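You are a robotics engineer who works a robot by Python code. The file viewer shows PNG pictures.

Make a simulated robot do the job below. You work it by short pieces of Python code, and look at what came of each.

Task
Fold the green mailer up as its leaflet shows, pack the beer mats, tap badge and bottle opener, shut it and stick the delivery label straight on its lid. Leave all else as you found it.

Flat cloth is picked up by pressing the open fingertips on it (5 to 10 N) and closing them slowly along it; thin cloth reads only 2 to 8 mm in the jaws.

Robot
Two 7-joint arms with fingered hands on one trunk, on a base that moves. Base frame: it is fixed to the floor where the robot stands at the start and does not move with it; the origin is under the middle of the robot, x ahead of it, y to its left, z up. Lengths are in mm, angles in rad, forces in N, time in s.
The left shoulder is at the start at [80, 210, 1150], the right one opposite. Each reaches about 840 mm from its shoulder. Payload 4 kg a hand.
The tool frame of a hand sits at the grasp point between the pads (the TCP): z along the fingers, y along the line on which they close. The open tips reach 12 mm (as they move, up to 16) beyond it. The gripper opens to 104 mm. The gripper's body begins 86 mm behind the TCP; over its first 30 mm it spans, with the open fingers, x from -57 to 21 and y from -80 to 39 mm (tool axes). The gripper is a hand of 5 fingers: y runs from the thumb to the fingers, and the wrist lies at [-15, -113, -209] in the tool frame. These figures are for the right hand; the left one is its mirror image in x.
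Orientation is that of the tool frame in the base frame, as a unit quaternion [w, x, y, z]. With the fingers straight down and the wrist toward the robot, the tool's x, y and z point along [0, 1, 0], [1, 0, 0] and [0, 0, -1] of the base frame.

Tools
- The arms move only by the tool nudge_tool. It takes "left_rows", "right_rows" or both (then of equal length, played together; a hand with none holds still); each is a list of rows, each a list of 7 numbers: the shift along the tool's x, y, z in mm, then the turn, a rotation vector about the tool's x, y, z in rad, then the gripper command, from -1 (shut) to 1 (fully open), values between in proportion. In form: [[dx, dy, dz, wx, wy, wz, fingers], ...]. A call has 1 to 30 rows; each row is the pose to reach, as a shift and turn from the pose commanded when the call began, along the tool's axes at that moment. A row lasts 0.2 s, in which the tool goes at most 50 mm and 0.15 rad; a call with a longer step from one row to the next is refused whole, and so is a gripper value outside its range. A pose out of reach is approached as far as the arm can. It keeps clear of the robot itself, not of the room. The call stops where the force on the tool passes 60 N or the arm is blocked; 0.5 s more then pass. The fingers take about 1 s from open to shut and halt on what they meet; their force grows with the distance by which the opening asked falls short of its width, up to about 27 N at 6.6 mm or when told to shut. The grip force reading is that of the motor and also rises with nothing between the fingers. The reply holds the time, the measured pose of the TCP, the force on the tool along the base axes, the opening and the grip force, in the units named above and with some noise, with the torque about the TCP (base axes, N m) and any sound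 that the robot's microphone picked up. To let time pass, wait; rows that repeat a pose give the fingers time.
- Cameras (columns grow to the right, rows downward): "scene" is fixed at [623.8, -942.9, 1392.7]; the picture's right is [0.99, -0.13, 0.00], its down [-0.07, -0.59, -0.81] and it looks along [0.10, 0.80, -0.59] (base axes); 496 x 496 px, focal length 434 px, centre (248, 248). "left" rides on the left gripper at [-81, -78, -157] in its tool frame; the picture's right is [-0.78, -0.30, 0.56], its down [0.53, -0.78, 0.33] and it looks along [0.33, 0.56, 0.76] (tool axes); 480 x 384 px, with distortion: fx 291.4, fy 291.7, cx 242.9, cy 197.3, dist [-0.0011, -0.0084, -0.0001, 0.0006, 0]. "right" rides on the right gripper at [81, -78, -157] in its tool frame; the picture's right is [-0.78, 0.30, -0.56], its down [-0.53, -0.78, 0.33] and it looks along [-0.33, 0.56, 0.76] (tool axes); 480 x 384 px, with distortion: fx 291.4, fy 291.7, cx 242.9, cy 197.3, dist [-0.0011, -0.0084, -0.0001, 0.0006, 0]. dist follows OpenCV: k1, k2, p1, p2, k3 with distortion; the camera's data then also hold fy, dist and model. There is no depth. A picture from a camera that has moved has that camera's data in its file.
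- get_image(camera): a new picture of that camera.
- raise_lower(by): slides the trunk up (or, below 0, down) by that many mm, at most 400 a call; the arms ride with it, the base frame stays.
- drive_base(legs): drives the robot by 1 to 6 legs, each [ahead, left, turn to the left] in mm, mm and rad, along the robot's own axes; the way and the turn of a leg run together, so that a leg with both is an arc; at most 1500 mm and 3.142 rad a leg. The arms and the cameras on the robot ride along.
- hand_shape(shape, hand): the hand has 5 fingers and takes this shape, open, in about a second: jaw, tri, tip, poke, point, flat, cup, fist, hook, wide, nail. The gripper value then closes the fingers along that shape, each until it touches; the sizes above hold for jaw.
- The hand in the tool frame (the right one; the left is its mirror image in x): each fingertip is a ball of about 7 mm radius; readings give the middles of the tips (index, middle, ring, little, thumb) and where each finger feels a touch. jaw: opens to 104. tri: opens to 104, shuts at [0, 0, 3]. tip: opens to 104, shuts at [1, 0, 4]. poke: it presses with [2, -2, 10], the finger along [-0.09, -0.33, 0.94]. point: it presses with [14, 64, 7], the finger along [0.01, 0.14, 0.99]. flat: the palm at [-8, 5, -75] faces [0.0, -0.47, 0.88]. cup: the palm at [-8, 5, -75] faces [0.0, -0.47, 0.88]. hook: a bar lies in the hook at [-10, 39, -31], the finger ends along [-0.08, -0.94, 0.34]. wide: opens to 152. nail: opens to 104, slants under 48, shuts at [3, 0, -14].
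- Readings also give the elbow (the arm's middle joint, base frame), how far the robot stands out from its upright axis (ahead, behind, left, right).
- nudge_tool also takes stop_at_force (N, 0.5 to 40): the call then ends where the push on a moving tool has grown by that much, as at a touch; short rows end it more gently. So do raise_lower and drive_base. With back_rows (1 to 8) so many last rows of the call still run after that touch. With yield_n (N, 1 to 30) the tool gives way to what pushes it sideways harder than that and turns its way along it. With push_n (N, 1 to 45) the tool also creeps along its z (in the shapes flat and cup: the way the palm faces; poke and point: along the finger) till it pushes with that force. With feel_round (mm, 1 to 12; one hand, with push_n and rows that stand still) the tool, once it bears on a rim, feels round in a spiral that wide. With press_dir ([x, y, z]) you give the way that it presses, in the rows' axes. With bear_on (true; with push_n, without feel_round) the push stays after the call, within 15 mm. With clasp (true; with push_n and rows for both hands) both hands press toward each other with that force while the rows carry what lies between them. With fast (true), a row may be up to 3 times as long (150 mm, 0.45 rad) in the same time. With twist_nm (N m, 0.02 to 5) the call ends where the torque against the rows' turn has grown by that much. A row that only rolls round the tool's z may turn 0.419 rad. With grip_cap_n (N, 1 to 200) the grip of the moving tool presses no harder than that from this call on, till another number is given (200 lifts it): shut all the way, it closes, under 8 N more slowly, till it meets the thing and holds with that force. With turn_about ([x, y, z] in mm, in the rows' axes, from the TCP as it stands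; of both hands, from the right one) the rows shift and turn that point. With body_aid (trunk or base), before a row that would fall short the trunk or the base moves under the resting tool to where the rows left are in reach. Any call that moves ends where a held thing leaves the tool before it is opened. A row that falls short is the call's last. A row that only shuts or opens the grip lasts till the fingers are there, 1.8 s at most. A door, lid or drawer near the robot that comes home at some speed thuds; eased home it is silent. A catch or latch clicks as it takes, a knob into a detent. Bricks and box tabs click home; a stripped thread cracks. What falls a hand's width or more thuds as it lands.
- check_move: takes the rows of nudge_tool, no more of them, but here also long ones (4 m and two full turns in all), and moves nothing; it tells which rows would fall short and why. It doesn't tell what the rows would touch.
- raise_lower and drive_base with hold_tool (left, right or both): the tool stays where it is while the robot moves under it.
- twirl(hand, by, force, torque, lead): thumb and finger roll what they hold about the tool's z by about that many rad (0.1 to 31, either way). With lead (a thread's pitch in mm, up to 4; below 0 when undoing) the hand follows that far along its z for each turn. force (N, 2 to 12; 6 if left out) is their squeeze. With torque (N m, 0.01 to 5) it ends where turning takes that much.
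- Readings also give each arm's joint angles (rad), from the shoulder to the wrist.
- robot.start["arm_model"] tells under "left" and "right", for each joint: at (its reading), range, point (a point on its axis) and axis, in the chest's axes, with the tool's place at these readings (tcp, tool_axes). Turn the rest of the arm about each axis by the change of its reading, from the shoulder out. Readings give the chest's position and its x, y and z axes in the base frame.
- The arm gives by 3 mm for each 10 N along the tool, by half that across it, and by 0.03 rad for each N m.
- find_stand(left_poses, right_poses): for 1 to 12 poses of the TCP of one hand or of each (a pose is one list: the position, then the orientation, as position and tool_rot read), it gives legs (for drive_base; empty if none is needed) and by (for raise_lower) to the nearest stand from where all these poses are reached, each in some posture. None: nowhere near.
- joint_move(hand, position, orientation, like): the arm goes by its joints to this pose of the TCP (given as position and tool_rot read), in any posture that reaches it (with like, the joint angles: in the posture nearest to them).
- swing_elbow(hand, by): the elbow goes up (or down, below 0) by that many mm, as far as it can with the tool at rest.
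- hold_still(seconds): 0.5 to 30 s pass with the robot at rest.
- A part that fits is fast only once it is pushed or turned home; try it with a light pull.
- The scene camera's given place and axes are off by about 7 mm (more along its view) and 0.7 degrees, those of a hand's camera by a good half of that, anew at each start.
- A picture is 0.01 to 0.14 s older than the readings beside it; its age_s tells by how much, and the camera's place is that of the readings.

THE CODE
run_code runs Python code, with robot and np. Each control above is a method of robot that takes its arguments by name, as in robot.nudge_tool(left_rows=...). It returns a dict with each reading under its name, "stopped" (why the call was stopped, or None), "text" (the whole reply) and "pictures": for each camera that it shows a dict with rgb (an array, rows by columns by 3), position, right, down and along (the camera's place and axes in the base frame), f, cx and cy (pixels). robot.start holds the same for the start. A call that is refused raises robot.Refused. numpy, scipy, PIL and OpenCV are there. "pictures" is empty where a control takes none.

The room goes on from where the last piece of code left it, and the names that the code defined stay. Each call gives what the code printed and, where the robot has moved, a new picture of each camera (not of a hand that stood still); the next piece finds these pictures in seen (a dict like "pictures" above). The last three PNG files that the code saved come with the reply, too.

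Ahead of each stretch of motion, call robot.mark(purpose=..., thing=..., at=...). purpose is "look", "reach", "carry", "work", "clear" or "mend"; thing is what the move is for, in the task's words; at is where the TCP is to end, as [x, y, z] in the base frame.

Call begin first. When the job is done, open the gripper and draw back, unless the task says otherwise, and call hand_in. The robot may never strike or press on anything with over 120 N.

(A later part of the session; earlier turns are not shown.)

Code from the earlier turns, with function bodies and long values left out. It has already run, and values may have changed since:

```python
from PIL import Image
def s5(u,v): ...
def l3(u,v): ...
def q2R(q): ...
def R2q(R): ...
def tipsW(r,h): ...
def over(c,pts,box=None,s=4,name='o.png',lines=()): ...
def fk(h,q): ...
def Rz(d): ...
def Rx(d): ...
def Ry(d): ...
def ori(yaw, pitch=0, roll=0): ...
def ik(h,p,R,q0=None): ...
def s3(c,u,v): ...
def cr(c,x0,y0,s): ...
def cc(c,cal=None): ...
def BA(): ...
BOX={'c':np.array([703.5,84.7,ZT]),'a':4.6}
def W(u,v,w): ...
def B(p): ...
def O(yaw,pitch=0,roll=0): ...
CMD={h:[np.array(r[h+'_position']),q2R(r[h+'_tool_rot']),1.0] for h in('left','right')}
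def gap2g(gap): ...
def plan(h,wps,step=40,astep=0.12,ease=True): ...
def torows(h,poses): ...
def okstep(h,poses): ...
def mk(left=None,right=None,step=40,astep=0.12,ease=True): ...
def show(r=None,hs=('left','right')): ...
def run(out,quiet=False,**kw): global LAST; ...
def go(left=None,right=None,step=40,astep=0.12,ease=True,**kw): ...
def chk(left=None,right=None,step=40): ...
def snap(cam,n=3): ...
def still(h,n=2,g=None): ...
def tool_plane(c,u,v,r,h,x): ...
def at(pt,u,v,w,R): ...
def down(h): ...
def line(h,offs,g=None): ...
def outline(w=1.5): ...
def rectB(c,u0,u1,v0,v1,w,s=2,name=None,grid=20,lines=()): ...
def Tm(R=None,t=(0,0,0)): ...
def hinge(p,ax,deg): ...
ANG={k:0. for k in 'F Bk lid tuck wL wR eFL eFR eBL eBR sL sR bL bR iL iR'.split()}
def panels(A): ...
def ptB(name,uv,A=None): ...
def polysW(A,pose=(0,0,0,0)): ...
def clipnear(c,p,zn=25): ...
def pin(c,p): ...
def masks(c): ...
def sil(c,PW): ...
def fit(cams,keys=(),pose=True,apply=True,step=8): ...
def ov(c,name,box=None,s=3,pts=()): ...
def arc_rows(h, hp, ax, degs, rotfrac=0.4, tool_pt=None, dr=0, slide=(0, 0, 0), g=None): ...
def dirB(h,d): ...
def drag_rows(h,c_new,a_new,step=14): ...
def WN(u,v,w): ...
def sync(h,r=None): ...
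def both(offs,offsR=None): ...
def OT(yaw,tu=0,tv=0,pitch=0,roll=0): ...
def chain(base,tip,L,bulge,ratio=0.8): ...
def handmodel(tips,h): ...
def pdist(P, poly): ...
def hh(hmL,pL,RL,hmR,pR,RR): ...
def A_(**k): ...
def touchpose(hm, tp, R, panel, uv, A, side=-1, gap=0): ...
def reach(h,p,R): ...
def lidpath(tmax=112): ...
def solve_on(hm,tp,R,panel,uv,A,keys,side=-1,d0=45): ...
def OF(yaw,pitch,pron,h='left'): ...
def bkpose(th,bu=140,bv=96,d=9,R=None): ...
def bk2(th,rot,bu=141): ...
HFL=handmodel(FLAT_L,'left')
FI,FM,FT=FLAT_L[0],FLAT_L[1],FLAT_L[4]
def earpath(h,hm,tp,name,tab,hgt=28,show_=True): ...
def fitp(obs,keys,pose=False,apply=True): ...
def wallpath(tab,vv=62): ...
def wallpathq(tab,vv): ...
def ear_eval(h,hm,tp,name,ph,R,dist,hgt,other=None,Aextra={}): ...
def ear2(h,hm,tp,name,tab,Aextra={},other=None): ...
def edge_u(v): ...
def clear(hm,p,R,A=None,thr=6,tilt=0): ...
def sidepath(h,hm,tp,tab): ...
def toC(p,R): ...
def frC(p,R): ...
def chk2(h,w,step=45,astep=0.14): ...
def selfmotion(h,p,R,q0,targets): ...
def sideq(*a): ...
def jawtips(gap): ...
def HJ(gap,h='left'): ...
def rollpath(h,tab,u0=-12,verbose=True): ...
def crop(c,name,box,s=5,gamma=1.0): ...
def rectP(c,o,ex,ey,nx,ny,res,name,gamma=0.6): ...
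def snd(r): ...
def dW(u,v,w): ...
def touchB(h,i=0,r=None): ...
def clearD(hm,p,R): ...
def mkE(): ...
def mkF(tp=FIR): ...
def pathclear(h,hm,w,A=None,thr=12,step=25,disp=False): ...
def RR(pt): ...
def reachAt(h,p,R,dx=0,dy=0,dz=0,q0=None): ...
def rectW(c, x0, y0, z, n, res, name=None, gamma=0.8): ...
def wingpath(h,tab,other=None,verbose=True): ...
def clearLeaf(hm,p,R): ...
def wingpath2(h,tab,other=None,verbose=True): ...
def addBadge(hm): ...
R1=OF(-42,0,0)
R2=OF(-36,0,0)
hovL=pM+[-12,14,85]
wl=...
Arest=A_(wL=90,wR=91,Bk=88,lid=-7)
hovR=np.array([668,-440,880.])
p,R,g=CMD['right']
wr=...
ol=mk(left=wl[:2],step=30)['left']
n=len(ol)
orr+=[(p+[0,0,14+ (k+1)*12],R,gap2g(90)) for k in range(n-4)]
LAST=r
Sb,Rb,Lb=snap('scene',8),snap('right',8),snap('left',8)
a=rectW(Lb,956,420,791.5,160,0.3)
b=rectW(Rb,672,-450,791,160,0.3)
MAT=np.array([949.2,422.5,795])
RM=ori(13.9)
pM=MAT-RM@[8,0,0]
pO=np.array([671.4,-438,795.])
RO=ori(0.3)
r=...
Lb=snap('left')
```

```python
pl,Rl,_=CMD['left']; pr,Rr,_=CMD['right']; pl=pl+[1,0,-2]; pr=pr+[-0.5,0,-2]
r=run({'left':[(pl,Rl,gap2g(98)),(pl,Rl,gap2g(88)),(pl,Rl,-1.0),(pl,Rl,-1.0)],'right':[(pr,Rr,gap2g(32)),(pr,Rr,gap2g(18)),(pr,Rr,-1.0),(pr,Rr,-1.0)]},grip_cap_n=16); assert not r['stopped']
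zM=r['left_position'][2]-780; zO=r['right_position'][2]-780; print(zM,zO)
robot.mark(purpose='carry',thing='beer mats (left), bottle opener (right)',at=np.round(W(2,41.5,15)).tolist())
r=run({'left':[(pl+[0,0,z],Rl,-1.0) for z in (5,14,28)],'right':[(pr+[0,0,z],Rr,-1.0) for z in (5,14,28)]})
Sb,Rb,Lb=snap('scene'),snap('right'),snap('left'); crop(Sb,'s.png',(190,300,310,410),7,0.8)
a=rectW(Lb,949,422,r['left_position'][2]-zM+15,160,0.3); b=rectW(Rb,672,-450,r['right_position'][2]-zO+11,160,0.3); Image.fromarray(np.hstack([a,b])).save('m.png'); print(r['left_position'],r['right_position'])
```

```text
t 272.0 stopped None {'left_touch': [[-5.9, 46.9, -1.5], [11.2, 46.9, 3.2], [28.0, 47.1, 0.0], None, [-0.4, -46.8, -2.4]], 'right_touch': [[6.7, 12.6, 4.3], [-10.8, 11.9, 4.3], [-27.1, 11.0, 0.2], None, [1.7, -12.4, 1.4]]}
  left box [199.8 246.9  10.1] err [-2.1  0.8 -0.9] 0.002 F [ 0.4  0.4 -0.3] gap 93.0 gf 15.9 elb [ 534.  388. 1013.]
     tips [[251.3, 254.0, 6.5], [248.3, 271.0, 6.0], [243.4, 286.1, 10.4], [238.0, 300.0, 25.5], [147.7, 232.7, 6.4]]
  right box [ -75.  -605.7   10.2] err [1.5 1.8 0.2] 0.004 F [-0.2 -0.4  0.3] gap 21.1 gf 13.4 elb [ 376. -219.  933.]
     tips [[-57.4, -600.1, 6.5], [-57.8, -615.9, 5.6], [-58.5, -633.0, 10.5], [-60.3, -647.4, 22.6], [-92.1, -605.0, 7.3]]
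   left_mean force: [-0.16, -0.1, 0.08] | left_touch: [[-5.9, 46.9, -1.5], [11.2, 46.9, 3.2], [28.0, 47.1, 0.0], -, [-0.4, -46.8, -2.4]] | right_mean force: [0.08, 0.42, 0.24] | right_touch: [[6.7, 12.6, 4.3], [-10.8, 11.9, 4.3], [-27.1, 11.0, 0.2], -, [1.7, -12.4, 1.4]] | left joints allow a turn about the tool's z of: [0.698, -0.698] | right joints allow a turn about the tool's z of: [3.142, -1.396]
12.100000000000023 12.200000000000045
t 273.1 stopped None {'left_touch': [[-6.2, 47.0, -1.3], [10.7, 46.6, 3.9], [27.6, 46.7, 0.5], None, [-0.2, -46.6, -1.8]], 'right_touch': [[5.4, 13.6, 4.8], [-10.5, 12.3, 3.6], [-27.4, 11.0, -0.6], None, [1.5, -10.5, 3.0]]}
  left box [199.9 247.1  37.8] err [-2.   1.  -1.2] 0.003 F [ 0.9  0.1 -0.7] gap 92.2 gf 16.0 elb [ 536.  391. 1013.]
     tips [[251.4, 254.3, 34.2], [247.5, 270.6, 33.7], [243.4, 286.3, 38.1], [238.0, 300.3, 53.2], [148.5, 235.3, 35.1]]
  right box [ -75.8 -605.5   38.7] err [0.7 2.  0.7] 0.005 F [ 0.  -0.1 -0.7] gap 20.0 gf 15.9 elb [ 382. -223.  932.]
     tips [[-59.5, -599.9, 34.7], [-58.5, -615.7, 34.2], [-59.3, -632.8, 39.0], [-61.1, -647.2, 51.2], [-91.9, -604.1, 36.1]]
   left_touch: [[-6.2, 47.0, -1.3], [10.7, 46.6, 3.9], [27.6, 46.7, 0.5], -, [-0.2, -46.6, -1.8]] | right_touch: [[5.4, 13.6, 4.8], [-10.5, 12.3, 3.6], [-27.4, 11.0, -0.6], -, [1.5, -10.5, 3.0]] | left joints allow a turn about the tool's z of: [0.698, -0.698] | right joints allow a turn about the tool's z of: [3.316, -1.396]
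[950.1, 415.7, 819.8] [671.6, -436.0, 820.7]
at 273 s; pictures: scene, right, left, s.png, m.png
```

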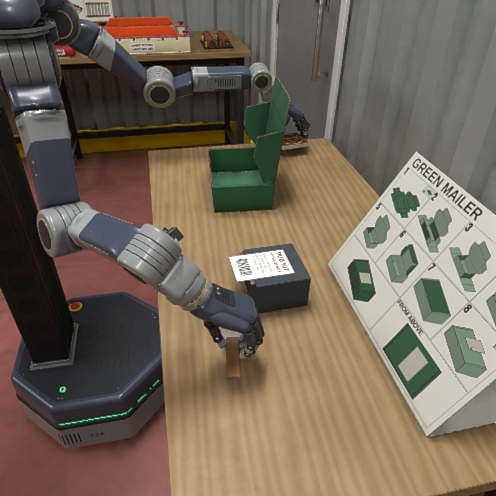

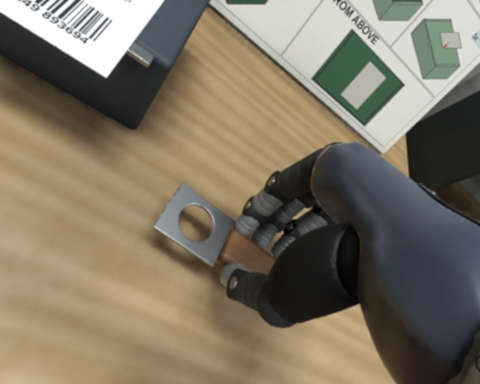

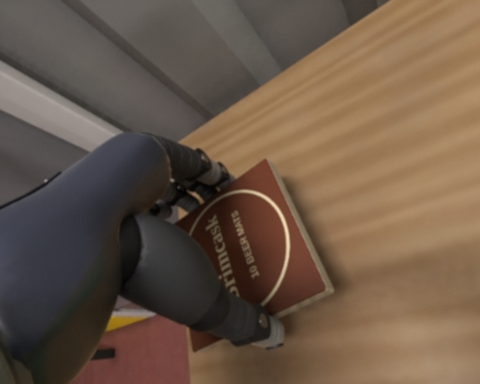

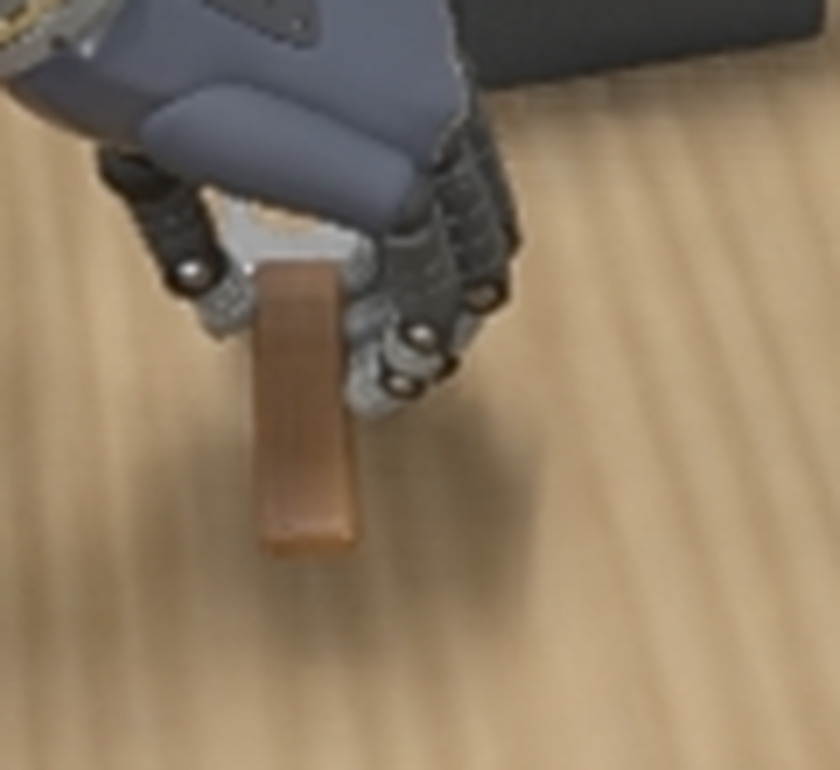

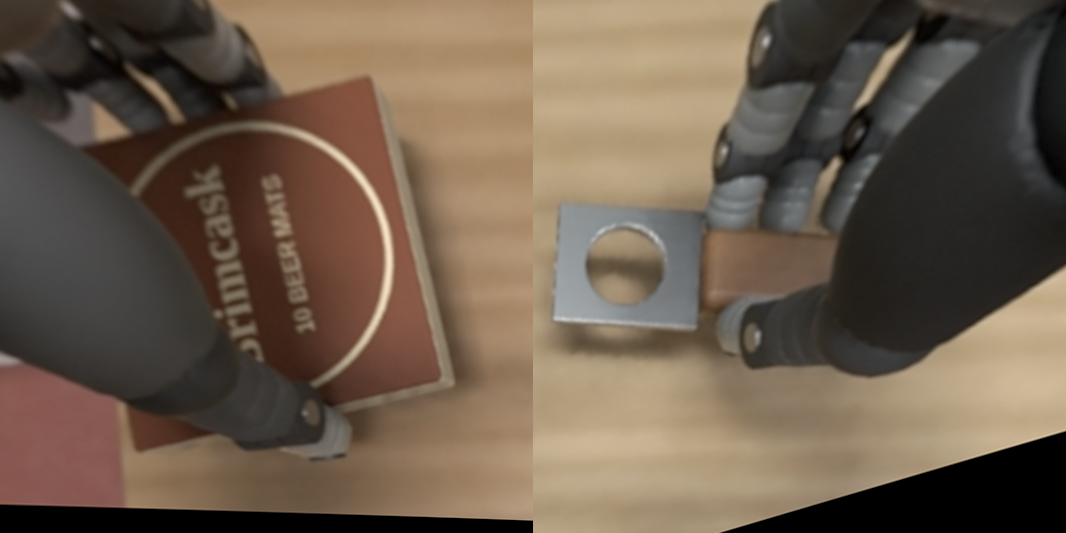

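```python
def addBox(hm,name,xr,yr,z,rad):
    n,C,r_=hm; X=np.array([(x,y,z) for x in np.linspace(xr[0]+rad,xr[1]-rad,7) for y in np.linspace(yr[0]+rad,yr[1]-rad,7)])
    return n+[name]*len(X),np.vstack([C,X]),np.r_[r_,[rad]*len(X)]
hmM=addBox(handmodel(LAST['left_fingertips'],'left'),'mats',(-39,55),(-47,47),5,7.5)
hmO=addBox(handmodel(LAST['right_fingertips'],'right'),'opener',(-76,58),(-18,18),6,6.5)
sync('left'); sync('right'); pl,Rl,_=CMD['left']; pr,Rr,_=CMD['right']; R0b=O(0)
wl=[(pl+[-15,15,60],Rl,-1.0,30),(np.array([790,432,905.]),ori(8),-1.0),(W(-62,170,118),R0b,-1.0),(W(-50,55,114),R0b,-1.0),(W(0,41.5,102),R0b,-1.0,30),(W(0,41.5,55),R0b,-1.0,30),(W(0,41.5,24),R0b,-1.0,18)]
wr=[(pr+[-5,0,65],Rr,-1.0,30),(np.array([655,-330,925.]),ori(0),-1.0),(W(-80,-290,125),R0b,-1.0)]
nl,cl=pathclear('left',hmM,wl,thr=16); nr,cr_=pathclear('right',hmO,wr,thr=16,disp=True); print(cl,cr_,chk2('left',wl),chk2('right',wr))
assert min(v[1] for k,v in cl.items() if k not in('table','base'))>0
r=go(left=wl,right=wr,step=42); print(snd(r))
Sb,Rb,Lb=snap('scene'),snap('right'),snap('left'); ov(Lb,'l.png',s=2); ov(Rb,'r.png',s=2)
```

```text
{'wL': ('littleM', 10.4, 19), 'bL': ('mats', 14.1, 21), 'iL': ('mats', 13.2, 21), 'F': ('thumbM', 7.5, 24), 'Bk': ('middleM', 12.2, 24), 'lid': ('middleM', 15.6, 22), 'base': ('mats', 10.9, 24), 'table': ('mats', 13.5, 24)} {'disp': ('opener', 49, 14)} (19, 'every row is in reach') (12, 'every row is in reach')
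t 277.9 stopped None {'left_touch': [[-5.7, 47.3, 0.0], [11.1, 46.7, 4.0], [27.6, 47.0, 0.2], None, [-0.5, -47.3, -0.7]], 'right_touch': [[6.5, 12.9, 4.0], [-9.6, 11.7, 4.3], [-27.2, 11.7, 1.6], None, [0.4, -10.4, 2.2]]}
  left box [-1.1 40.4 23.6] err [-1.1 -1.1 -0.4] 0.006 F [ 0.2  0.5 -0.6] gap 93.5 gf 15.9 elb [384. 356. 910.]
     tips [[50.1, 35.1, 19.9], [50.8, 51.6, 19.6], [50.6, 67.8, 24.0], [48.7, 82.7, 39.0], [-55.1, 40.7, 20.9]]
  right box [ -79.4 -290.5  125. ] err [ 0.6 -0.5  0. ] 0.009 F [ 0.6 -0.5 -1. ] gap 20.0 gf 15.5 elb [ 352. -116.  901.]
     tips [[-62.2, -284.4, 121.2], [-62.4, -300.9, 120.3], [-62.1, -317.9, 125.2], [-65.1, -332.4, 137.3], [-95.6, -290.3, 123.6]]
   left_touch: [[-5.7, 47.3, 0.0], [11.1, 46.7, 4.0], [27.6, 47.0, 0.2], -, [-0.5, -47.3, -0.7]] | right_touch: [[6.5, 12.9, 4.0], [-9.6, 11.7, 4.3], [-27.2, 11.7, 1.6], -, [0.4, -10.4, 2.2]] | left joints allow a turn about the tool's z of: [3.142, -2.618] | right joints allow a turn about the tool's z of: [0.873, -3.84]
[]
at 278 s; pictures: scene, right, left, l.png, r.png
```

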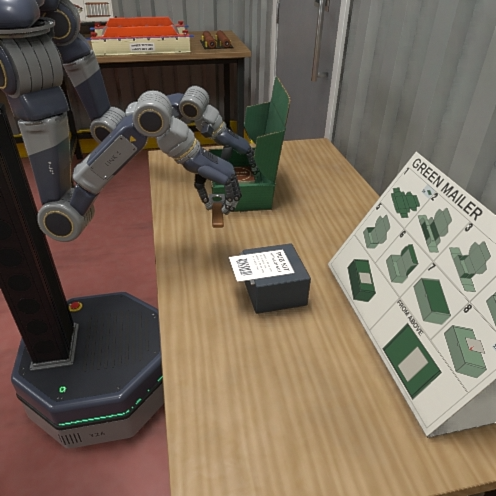

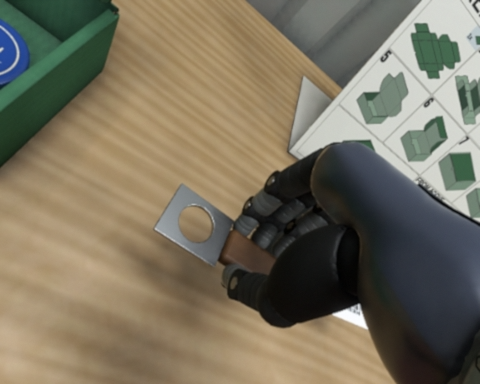

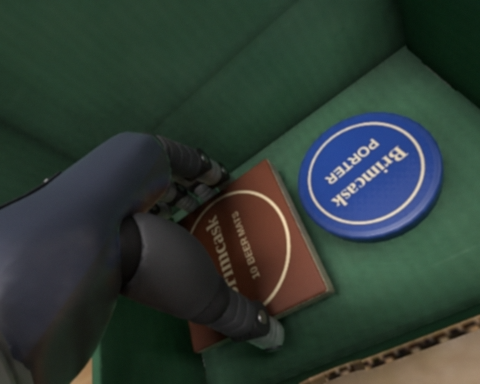

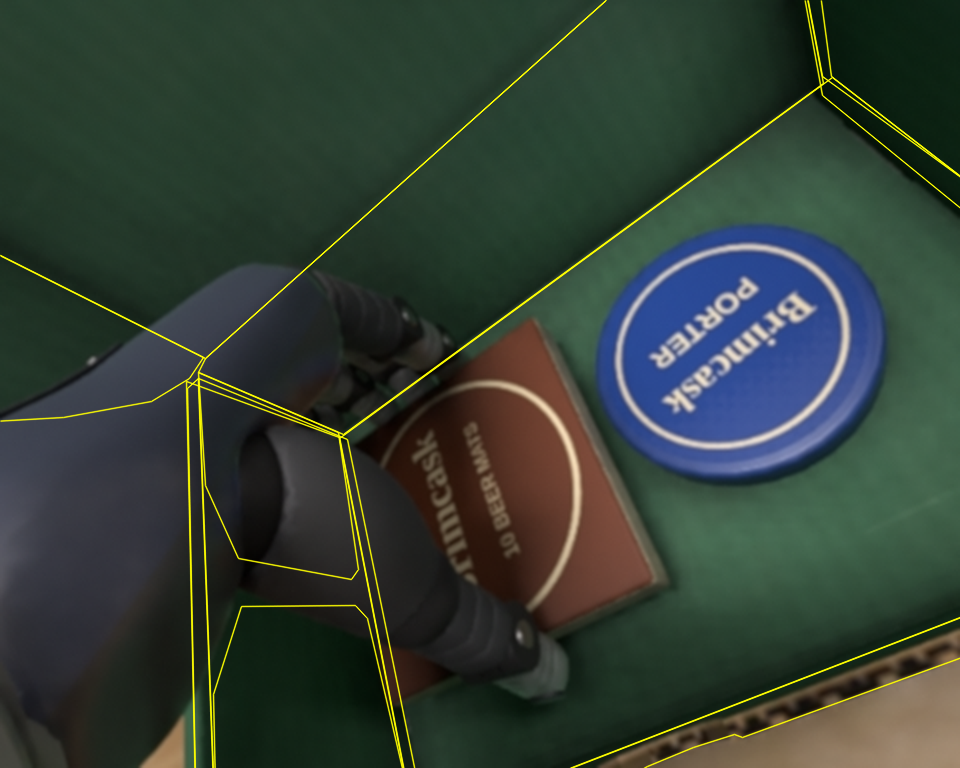

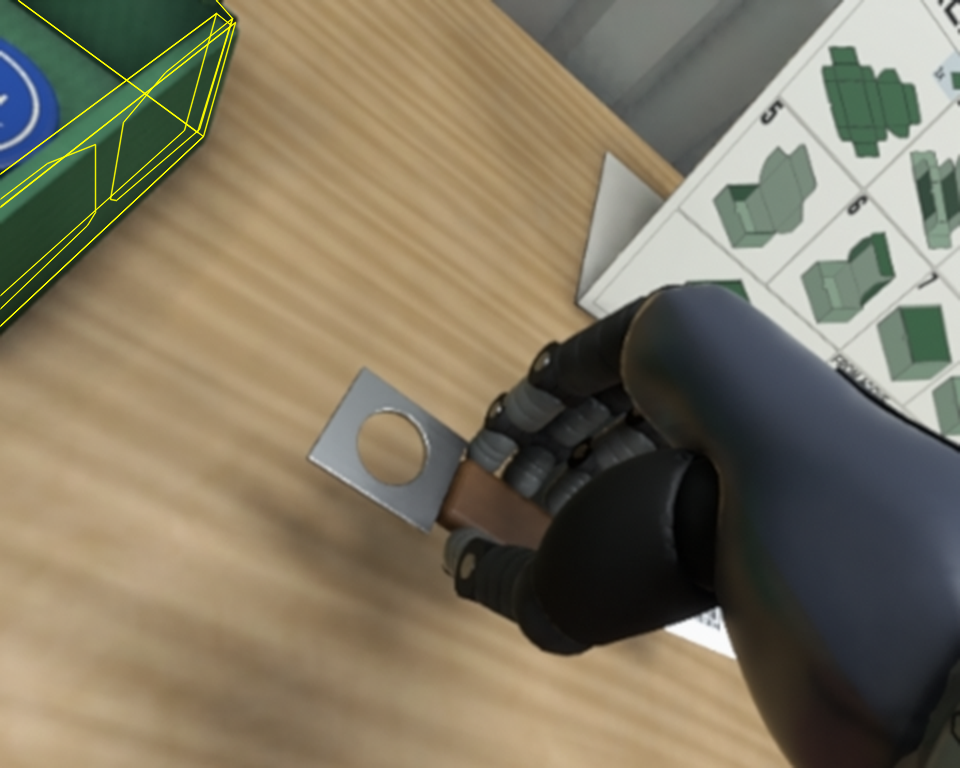

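```python
sync('left'); R0b=O(0)
r=run({'left':[(W(0.5,42,z),R0b,-1.0) for z in (19,15,12.5,11)]},stop_at_force=3,quiet=True); print(snd(r)); show(hs=('left',))
sync('left'); p,R,_=CMD['left']
robot.mark(purpose='clear',thing='beer mats',at=np.round(W(-150,230,190)).tolist())
r=run({'left':[(p+[0,0,0.5],R,gap2g(99)),(p+[0,0,1.5],R,1.0),(p+[0,0,8],R,1.0),(p+[0,0,22],R,1.0)]},grip_cap_n=200,quiet=True); assert not r['stopped']
wl=[(W(0,40,65),R0b,gap2g(90),26),(W(-12,38,108),R0b,gap2g(80)),(W(-75,70,135),O(-6,8),gap2g(80)),(W(-135,185,150),O(-18,22),gap2g(80))]
print(pathclear('left',HJ(95),wl,thr=12),chk2('left',wl))
r=go(left=wl,step=40,quiet=True); assert not r['stopped']
r=robot.hand_shape(shape='flat',hand='left'); LAST=r; CMD['left'][2]=1.0; sync('left'); show()
Sb,Rb,Lb=snap('scene'),snap('right'),snap('left'); fit([Sb,Lb,Rb],['Bk','lid','wL','wR'],step=4); ov(Lb,'l.png',s=2)
```

```text
["stopped in row 4 (left hand): the force on the tool changed by as much as was asked; the commanded pose now lies on the row's line, as far along as the tool got"]
t 279.4 stopped stopped in row 4 (left hand): the force on the tool changed by as much as was asked; the commanded pose now lies on the row's line, as far along as the tool got {'left_touch': [[-6.0, 46.7, -0.3], [11.1, 46.8, 3.6], [27.7, 47.2, -0.5], None, [-0.7, -46.7, -1.4]], 'right_touch': [[6.2, 13.0, 4.0], [-9.9, 11.1, 4.2], [-26.9, 12.2, 1.0], None, [0.0, -11.6, 2.5]]}
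  left box [ 2.  42.6 14.8] err [0. 0. 0.] 0.0 F [-0.4 -0.4 -0.2] gap 93.4 gf 15.5 elb [378. 357. 908.]
     tips [[53.2, 37.2, 11.0], [53.9, 53.7, 10.9], [53.8, 69.9, 15.4], [52.0, 84.6, 30.5], [-52.0, 43.1, 12.2]]
   left_touch: [[-6.0, 46.7, -0.3], [11.1, 46.8, 3.6], [27.7, 47.2, -0.5], -, [-0.7, -46.7, -1.4]] | right_touch: [[6.2, 13.0, 4.0], [-9.9, 11.1, 4.2], [-26.9, 12.2, 1.0], -, [0.0, -11.6, 2.5]] | left joints allow a turn about the tool's z of: [2.793, -2.618] | stopped in row 4 (left hand): the force on the tool changed by as much as was asked; the commanded pose now lies on the row's line, as far along as the tool got
(13, {'F': ('thumbM', 7.2, 0), 'Bk': ('middleM', 10.7, 0)}) (8, 'every row is in reach')
t 285.0 stopped None {'right_touch': [[7.0, 13.2, 3.7], [-10.5, 12.1, 3.7], [-27.8, 10.7, 0.9], None, [-0.7, -11.2, 2.6]]}
  left box [-133.5  185.1  151.7] err [0. 0. 0.] 0.0 F [0.1 0.2 0.4] gap 96.0 gf 0.1 elb [250. 291. 908.]
     tips [[-61.4, 149.2, 208.2], [-45.6, 168.9, 202.9], [-46.4, 190.4, 207.1], [-65.4, 219.0, 205.2], [-118.2, 130.5, 212.4]]
  right box [ -79.5 -290.4  125.1] err [ 0.5 -0.4  0.1] 0.009 F [-0.   0.3 -1. ] gap 20.0 gf 15.6 elb [ 352. -116.  901.]
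     tips [[-62.3, -284.3, 121.3], [-62.5, -300.8, 120.4], [-62.6, -318.0, 123.1], [-65.2, -332.3, 137.4], [-95.1, -290.1, 123.1]]
   right_touch: [[7.0, 13.2, 3.7], [-10.5, 12.1, 3.7], [-27.8, 10.7, 0.9], -, [-0.7, -11.2, 2.6]]
fit 23510 -> 23205 pose [ 0.3 -1.3  0.4] {'Bk': np.float64(87.1), 'lid': np.float64(-4.0), 'wL': np.float64(90.7), 'wR': np.float64(93.9)}
at 285 s; pictures: scene, left, l.png
```

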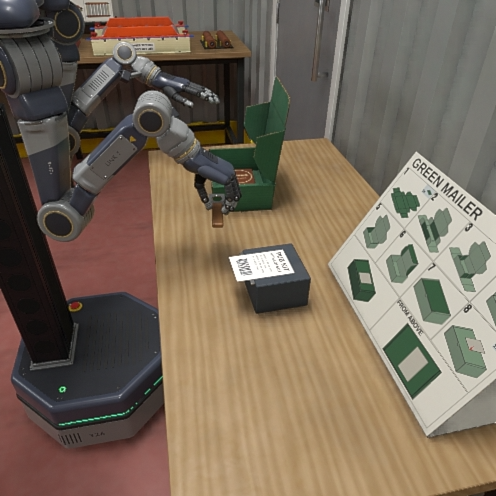

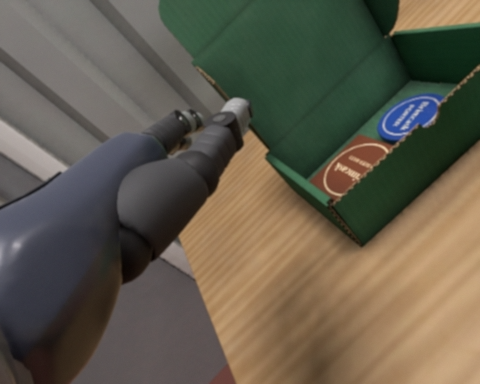

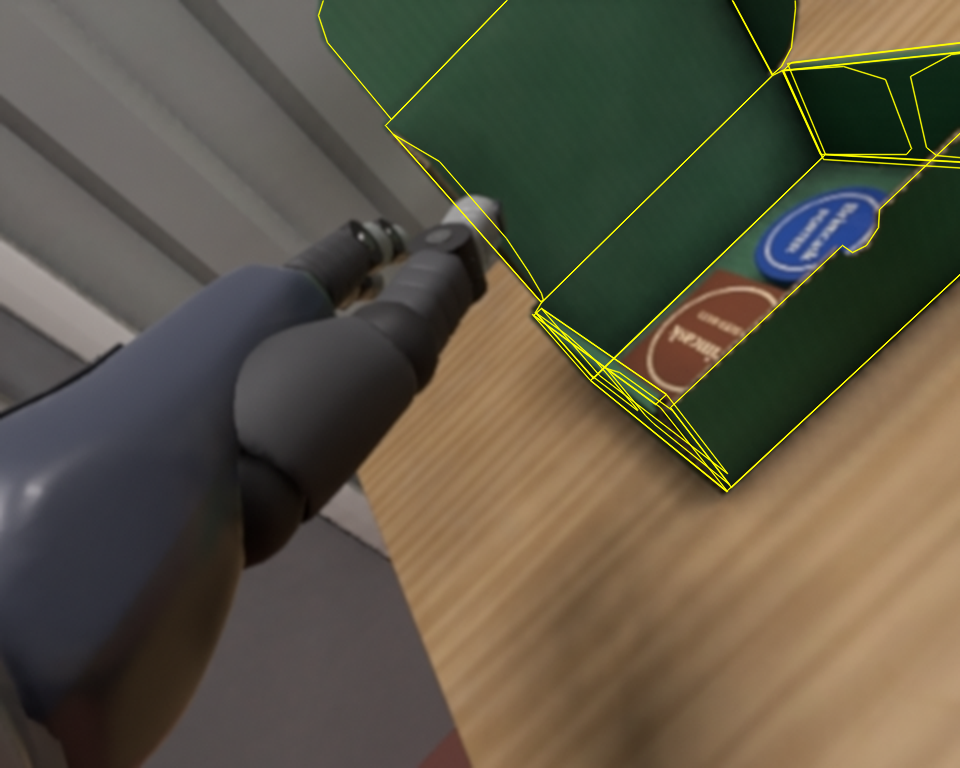

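```python
sync('right'); RP=O(25); hmO=addBox(handmodel(LAST['right_fingertips'],'right'),'opener',(-76,58),(-18,18),6,6.5)
wr=[(W(-62,-140,118),O(8),-1.0),(W(-45,-20,112),O(20),-1.0),(W(-2,22,100),RP,-1.0,30),(W(0,24,60),RP,-1.0,30),(W(0,24,36),RP,-1.0,18)]
n_,cl=pathclear('right',hmO,wr,thr=16); pl=np.array(LAST['left_position']); Rl=q2R(LAST['left_tool_rot'])
hc=min((hh(HFL,pl,Rl,hmO,p,R) for p,R,g in mk(right=wr,step=20)['right']),key=lambda t:t[2]); print(cl,hc,chk2('right',wr))
assert hc[2]>14 and min(v[1] for v in cl.values())>4
robot.mark(purpose='carry',thing='bottle opener',at=np.round(W(0,24,29)).tolist())
r=go(right=wr,step=42,quiet=True); assert not r['stopped']; sync('right')
r=run({'right':[(W(0,24,z),RP,-1.0) for z in (33,30,28,26.5,25)]},stop_at_force=2.5); 
Rb=snap('right'); ov(Rb,'r.png',s=2)
```

```text
{} ('thumb', 'cam', 44) (12, 'every row is in reach')
Traceback (most recent call last):
  File "code147", line 5, in <module>
    assert hc[2]>14 and min(v[1] for v in cl.values())>4
                        ~~~^^^^^^^^^^^^^^^^^^^^^^^^^^^
ValueError: min() iterable argument is empty
at 285 s; pictures: scene
```

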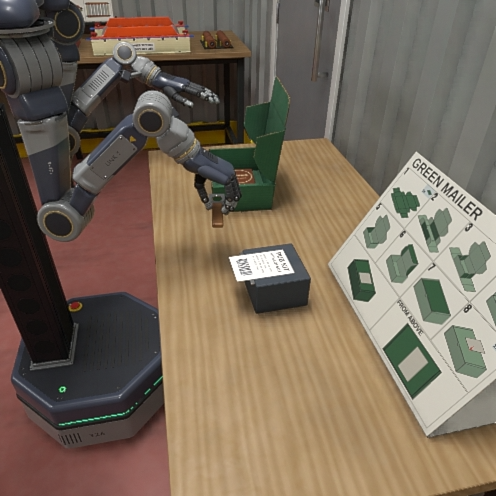

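```python
robot.mark(purpose='carry',thing='bottle opener',at=np.round(W(0,24,29)).tolist())
r=go(right=wr,step=42,quiet=True); assert not r['stopped']; sync('right')
r=run({'right':[(W(0,24,z),RP,-1.0) for z in (33,30,28,26.5,25)]},stop_at_force=2.5)
Rb=snap('right'); ov(Rb,'r.png',s=2)
```

```text
resync right [ 0.4 -0.4  2.6]
t 289.8 stopped stopped in row 5 (right hand): the force on the tool changed by as much as was asked; the commanded pose now lies on the row's line, as far along as the tool got {'right_touch': [[7.2, 12.9, 3.7], [-10.8, 11.7, 2.4], [-28.9, 10.2, 0.4], None, [-0.2, -10.4, 2.3]]}
  left box [-132.2  189.   151.9] err [0.1 1.6 0.2] 0.0 F [-0.6  0.  -0.3] gap 0.0 gf 0.0 elb [248. 289. 902.]
     tips [[-60.7, 152.6, 211.4], [-42.4, 170.5, 209.5], [-46.4, 195.4, 204.8], [-60.3, 222.7, 213.1], [-111.1, 139.6, 216.6]]
  right box [ 0.4 23.6 27.6] err [0. 0. 0.] 0.0 F [0.3 0.1 0.8] gap 20.1 gf 15.6 elb [ 483. -103.  934.]
     tips [[13.5, 36.5, 23.9], [20.5, 20.6, 24.7], [27.0, 5.1, 26.3], [31.2, -8.2, 39.7], [-13.8, 17.3, 25.6]]
   right_touch: [[7.2, 12.9, 3.7], [-10.8, 11.7, 2.4], [-28.9, 10.2, 0.4], -, [-0.2, -10.4, 2.3]] | right joints allow a turn about the tool's z of: [1.396, -2.094] | stopped in row 5 (right hand): the force on the tool changed by as much as was asked; the commanded pose now lies on the row's line, as far along as the tool got
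at 290 s; pictures: scene, right, left, r.png
```

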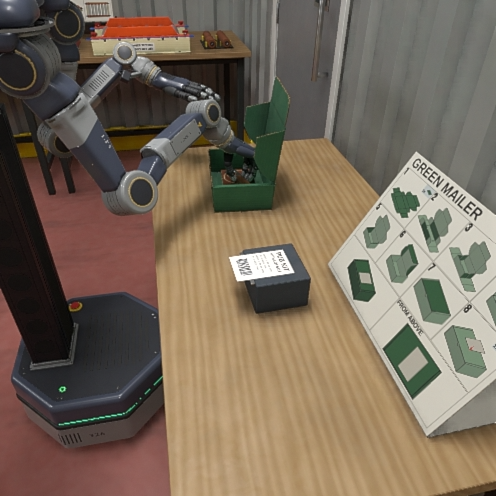

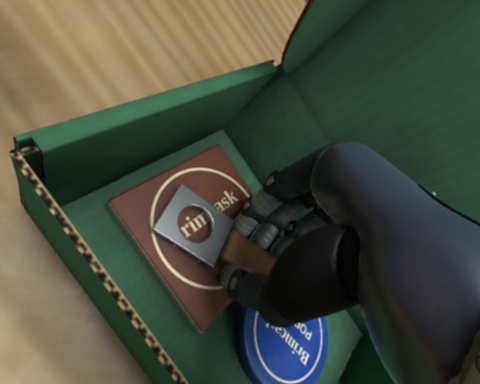

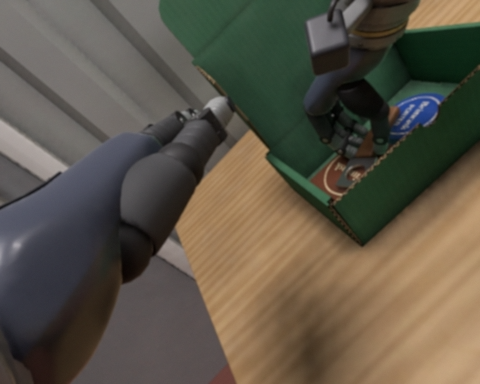

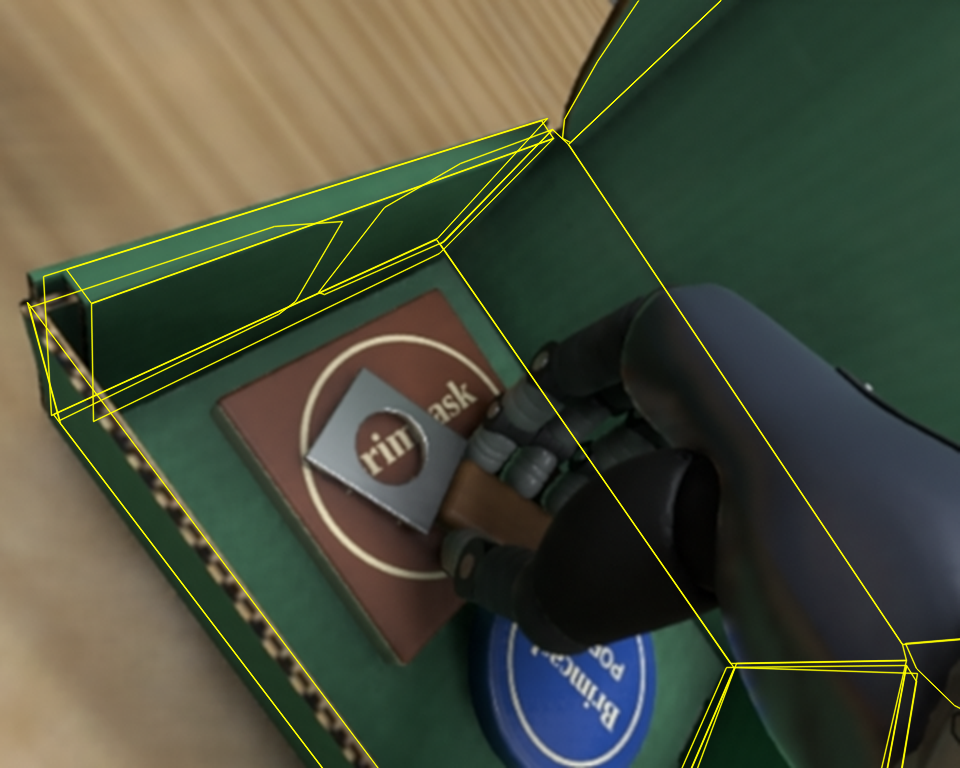

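```python
BOX['c']=W(-1,0,0); ANG.update(wL=89,wR=92,tuck=0)
def outer(name,a,v,off,A=None):
    T=panels(ANG if A is None else A)[name][0]; return (T@np.array([a,v,-off,1.]))[:3]
def pushpose(tau,pt,gap,d=50,A=None,v=0):
    A=dict(ANG if A is None else A); A['tuck']=tau; R=O(0,pt); q=outer('tuck',301.5+d,v,8.7,A)
    return at([0,gap/2+7.3,3.7],*q,R),R,gap2g(gap)
RS=O(-10,35); qS=outer('lid',152+124,0,-10.5); pS=at(FM,*qS,RS); print(np.round(qS))
print(clear(HFL,pS,RS,thr=20),clear(HFL,pS,RS,A_(tuck=100),thr=20),reach('left',pS,RS))
tabT=[(0,0,44),(20,-3,44),(40,-7,42),(60,-12,38),(80,-18,34),(100,-24,30)]
for t in tabT:
    p,R,g=pushpose(*t); print(t,np.round(B(p)),clear(HJ(t[2],'right'),p,R,A_(tuck=t[0]),thr=10),hh(HFL,pS,RS,HJ(t[2],'right'),p,R),reach('right',p,R)[:2])
sync('right'); sync('left'); p,R,_=CMD['right']; p0,R0_,g0=pushpose(*tabT[0])
wr=[(W(0,22,70),RP,gap2g(42),28),(W(-4,10,130),O(15),gap2g(44)),(W(15,0,260),O(4),gap2g(44)),(W(55,0,318),R0_,gap2g(44)),(p0+dW(16,0,42),R0_,g0,30),(p0+dW(12,0,2),R0_,g0,22)]
print(pathclear('right',HJ(44,'right'),wr,thr=14),chk2('right',wr+[pushpose(*t) for t in tabT]))
wl=[(at(FM,-25,70,203,O(-14,30)),O(-14,30),1.0),(at(FM,25,8,200,RS),RS,1.0),(pS+dW(-12,0,0),RS,1.0,25)]
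print(pathclear('left',HFL,wl,thr=20),chk2('left',wl+[(pS,RS,1.0)]))
```

```text
[ 85.   0. 199.]
{'lid': ('middle', 2.4, '+'), 'tuck': ('middle', 19.1, '+')} {'lid': ('middle', 2.4, '+'), 'tuck': ('indexM', 6.2, '+')} (0, np.float64(0.72), [300.0, 344.0, 898.0])
(0, 0, 44) [ 84.   0. 276.] {'tuck': ('little', -2.2, '-')} ('indexM', 'thumb', 56) (0, np.float64(0.22))
(20, -3, 44) [ 67.  -0. 279.] {'tuck': ('middle', -1.0, '-')} ('indexP', 'thumb', 58) (0, np.float64(0.13))
(40, -7, 42) [ 51.   0. 277.] {'tuck': ('middle', -1.0, '-')} ('middle', 'index', 55) (0, np.float64(0.13))
(60, -12, 38) [ 39.   0. 269.] {'tuck': ('middle', -1.0, '-')} ('indexM', 'middle', 44) (0, np.float64(0.1))
(80, -18, 34) [ 31.   0. 257.] {'tuck': ('middle', -0.9, '-')} ('indexM', 'middle', 29) (0, np.float64(0.22))
(100, -24, 30) [ 29.  -0. 242.] {'tuck': ('middle', -0.7, '-')} ('indexM', 'middle', 11) (0, np.float64(0.35))
(17, {'tuck': ('little', 10.0, 16)}) (17, 'every row is in reach')
(12, {'lid': ('middle', 14.3, 11)}) (8, 'left hand would fall short: row 4, 5, 6, 7, 8 (row 4: the arm would meet the other arm; short by 29.0 mm and 0.035 rad; the last pose is in reach with the trunk moved by ')
at 290 s; pictures: scene
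```

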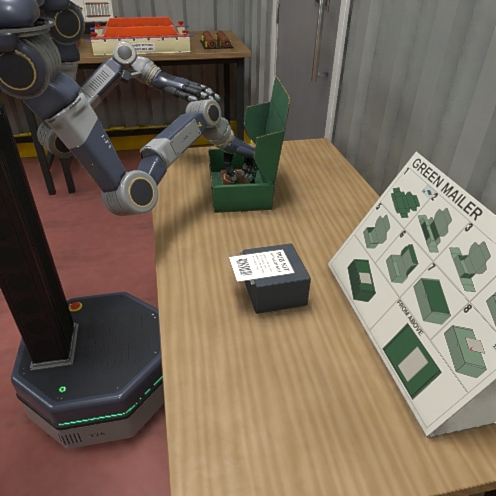

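```python
robot.mark(purpose='clear',thing='bottle opener',at=np.round(wr[2][0]).tolist())
r=run({'right':[(p+[0,0,0.3],R,gap2g(30)),(p+[0,0,2],R,gap2g(40))]},grip_cap_n=200,quiet=True); assert not r['stopped']
r=go(right=wr[:3],step=42,quiet=True); assert not r['stopped']
Lin=snap('left',6); Sin=snap('scene',6)
robot.mark(purpose='reach',thing='green mailer: tuck flap',at=np.round(p0).tolist())
r=go(right=wr[3:],left=wl,step=36); print(snd(r)); assert not r['stopped']
sync('left'); sync('right')
Sb,Rb,Lb=snap('scene'),snap('right'),snap('left'); fit([Sb,Lb,Rb],['Bk','lid','tuck'],step=4); ov(Lb,'l.png',s=2); ov(Rb,'r.png',s=2); ov(Sb,'s.png',box=(160,20,340,230),s=4)
```

```text
t 295.9 stopped None {}
  left box [ -2.   -0.9 122.7] err [ 0.6 -3.2  0.3] 0.005 F [-0.1  0.2 -0.6] gap 0.0 gf 0.0 elb [260. 272. 908.]
     tips [[58.7, -23.4, 198.9], [74.2, -3.0, 199.7], [67.8, 20.8, 192.5], [48.6, 45.8, 195.6], [10.9, -44.0, 193.8]]
  right box [ 95.6   0.3 277.4] err [-0.3  0.3 -0.2] 0.008 F [-0.1 -0.3 -0.7] gap 42.7 gf 0.0 elb [ 610.  -40. 1074.]
     tips [[125.1, 6.4, 273.8], [125.2, -10.8, 273.7], [124.3, -28.0, 277.7], [126.4, -42.1, 289.6], [65.5, 0.3, 274.7]]
   left joints allow a turn about the tool's z of: [3.665, -0.698] | right joints allow a turn about the tool's z of: [0.698, -1.92]
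[]
fit 29688 -> 28677 pose [ 1.7  1.1 -0.8] {'Bk': np.float64(86.7), 'lid': np.float64(-3.9), 'tuck': np.float64(0.7)}
at 296 s; pictures: scene, right, left, l.png, r.png, s.png
```

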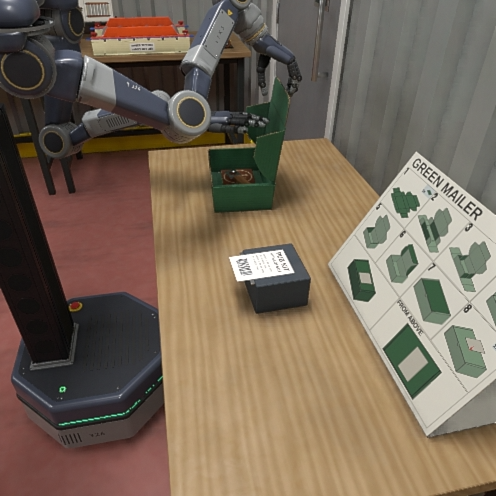

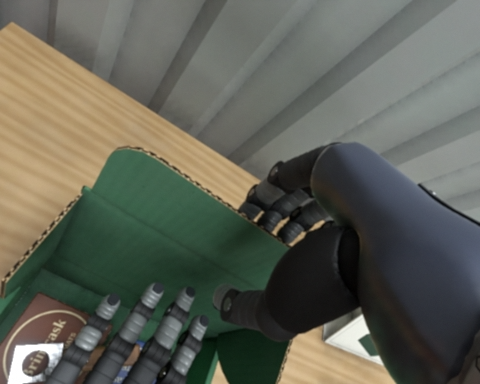

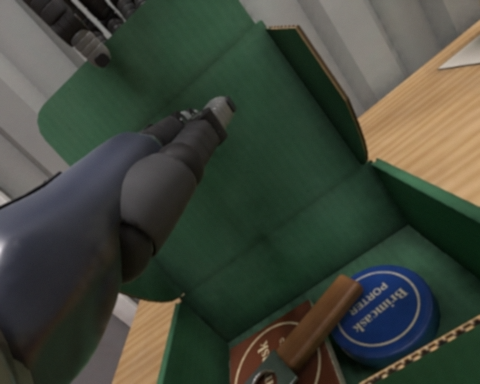

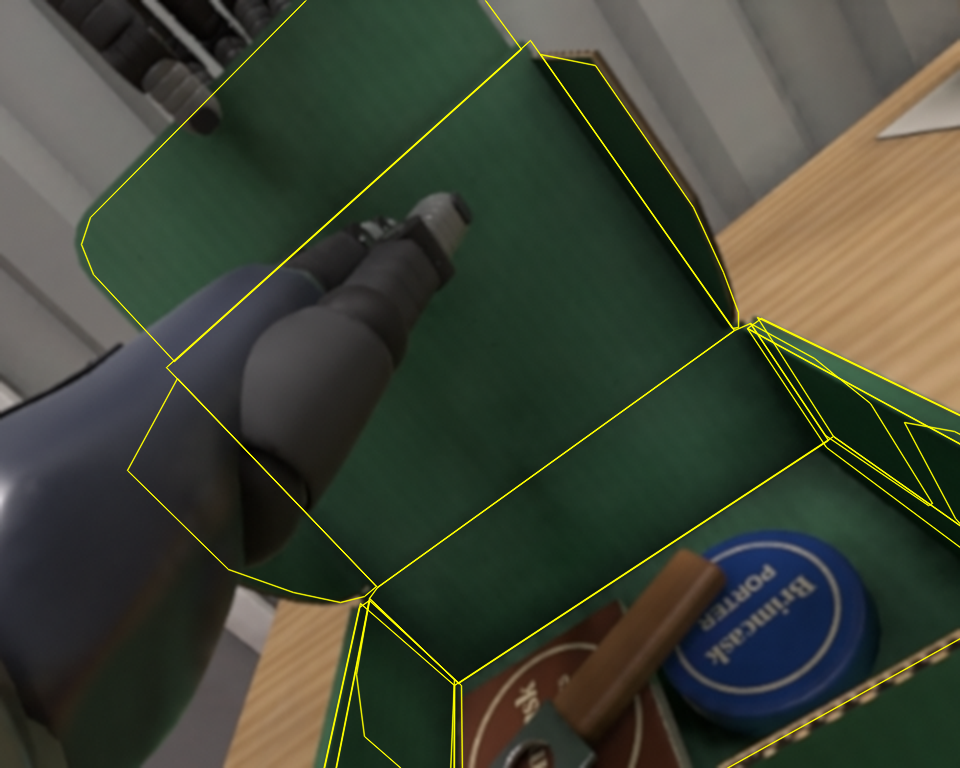

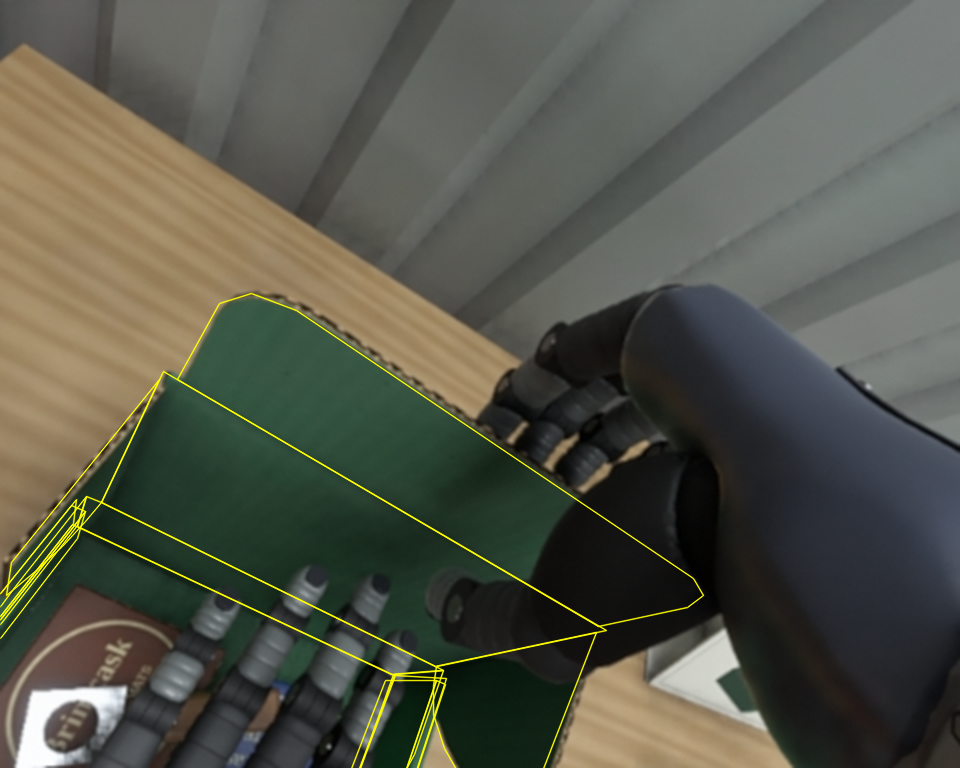

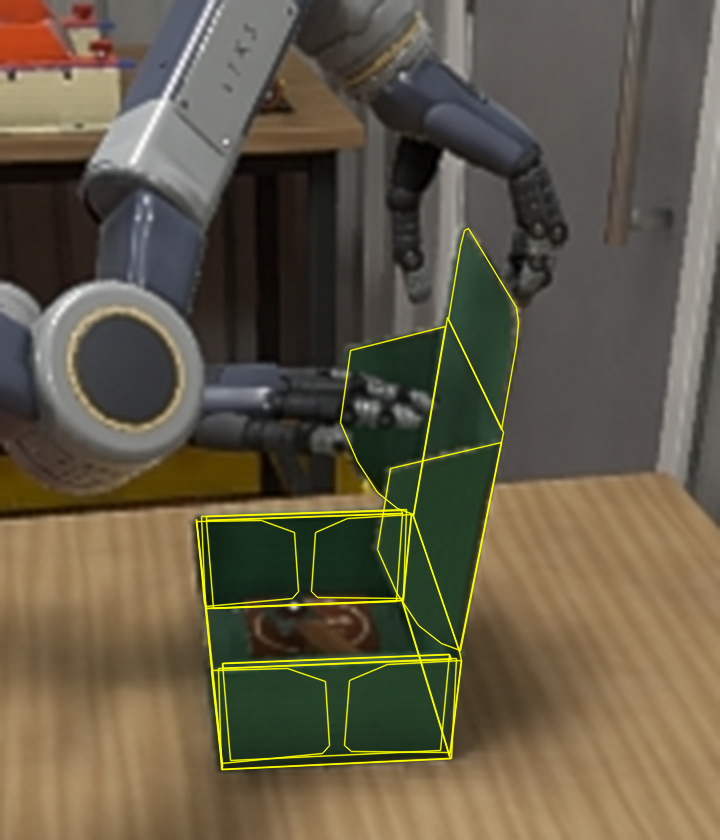

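```python
BOX['c']=W(-1,-0.5,0); BOX['a']+=0.4
qS=outer('lid',152+125,0,-9.0); pS=at(FM,*qS,RS)
robot.mark(purpose='work',thing='green mailer: tuck flap',at=np.round(pushpose(*tabT[-1])[0]).tolist())
r=go(left=[(pS,RS,1.0)],right=[pushpose(*tabT[0])],step=6,quiet=True); assert not r['stopped']
A1=A_(lid=ANG['lid']+1)
r=go(right=[pushpose(*t,A=A1) for t in tabT[1:4]],step=9,astep=0.08); print(snd(r),touchB('left',1),touchB('right',0),touchB('right',1))
ANG['tuck']=56
Sb,Rb,Lb=snap('scene'),snap('right'),snap('left'); fit([Sb,Lb,Rb],['Bk','lid','tuck'],step=5); ov(Lb,'l.png',s=2); ov(Rb,'r.png',s=2); ov(Sb,'s.png',box=(160,20,340,230),s=4)
```

```text
t 299.7 stopped None {'left_touch': [None, [15.3, 111.6, -16.7], None, None, None], 'right_touch': [[5.8, 23.8, 9.1], [-7.5, 27.0, 11.6], None, None, None]}
  left box [ 11.1   3.4 121.6] err [-1.4  1.5 -1.5] 0.009 F [-3.6 -0.6 -1.7] gap 0.0 gf 0.1 elb [272. 269. 907.]
     tips [[71.7, -19.6, 197.7], [87.1, 0.4, 195.7], [80.6, 24.8, 191.7], [61.1, 49.7, 195.0], [24.0, -40.4, 192.3]]
  right box [ 39.7   0.8 272.8] err [2.2 0.8 3.6] 0.004 F [ 3.3 -0.2  2.7] gap 36.7 gf 0.0 elb [ 606.  -32. 1072.]
     tips [[65.6, 7.3, 262.8], [67.0, -10.5, 262.9], [64.8, -26.0, 267.1], [69.5, -42.4, 278.8], [12.6, 0.6, 275.4]]
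   left_touch: [-, [15.3, 111.6, -16.7], -, -, -] | right_touch: [[5.8, 23.8, 9.1], [-7.5, 27.0, 11.6], -, -, -] | right joints allow a turn about the tool's z of: [1.222, -2.094]
[] [ 93.9   4.4 199.7] [ 61.1   6.7 259. ] [ 63.7  -6.6 255.9]
fit 49917 -> 25434 pose [67.8  0.3 -4.4] {'Bk': np.float64(92.3), 'lid': np.float64(20.3), 'tuck': np.float64(-3.4)}
at 300 s; pictures: scene, right, left, l.png, r.png, s.png
```

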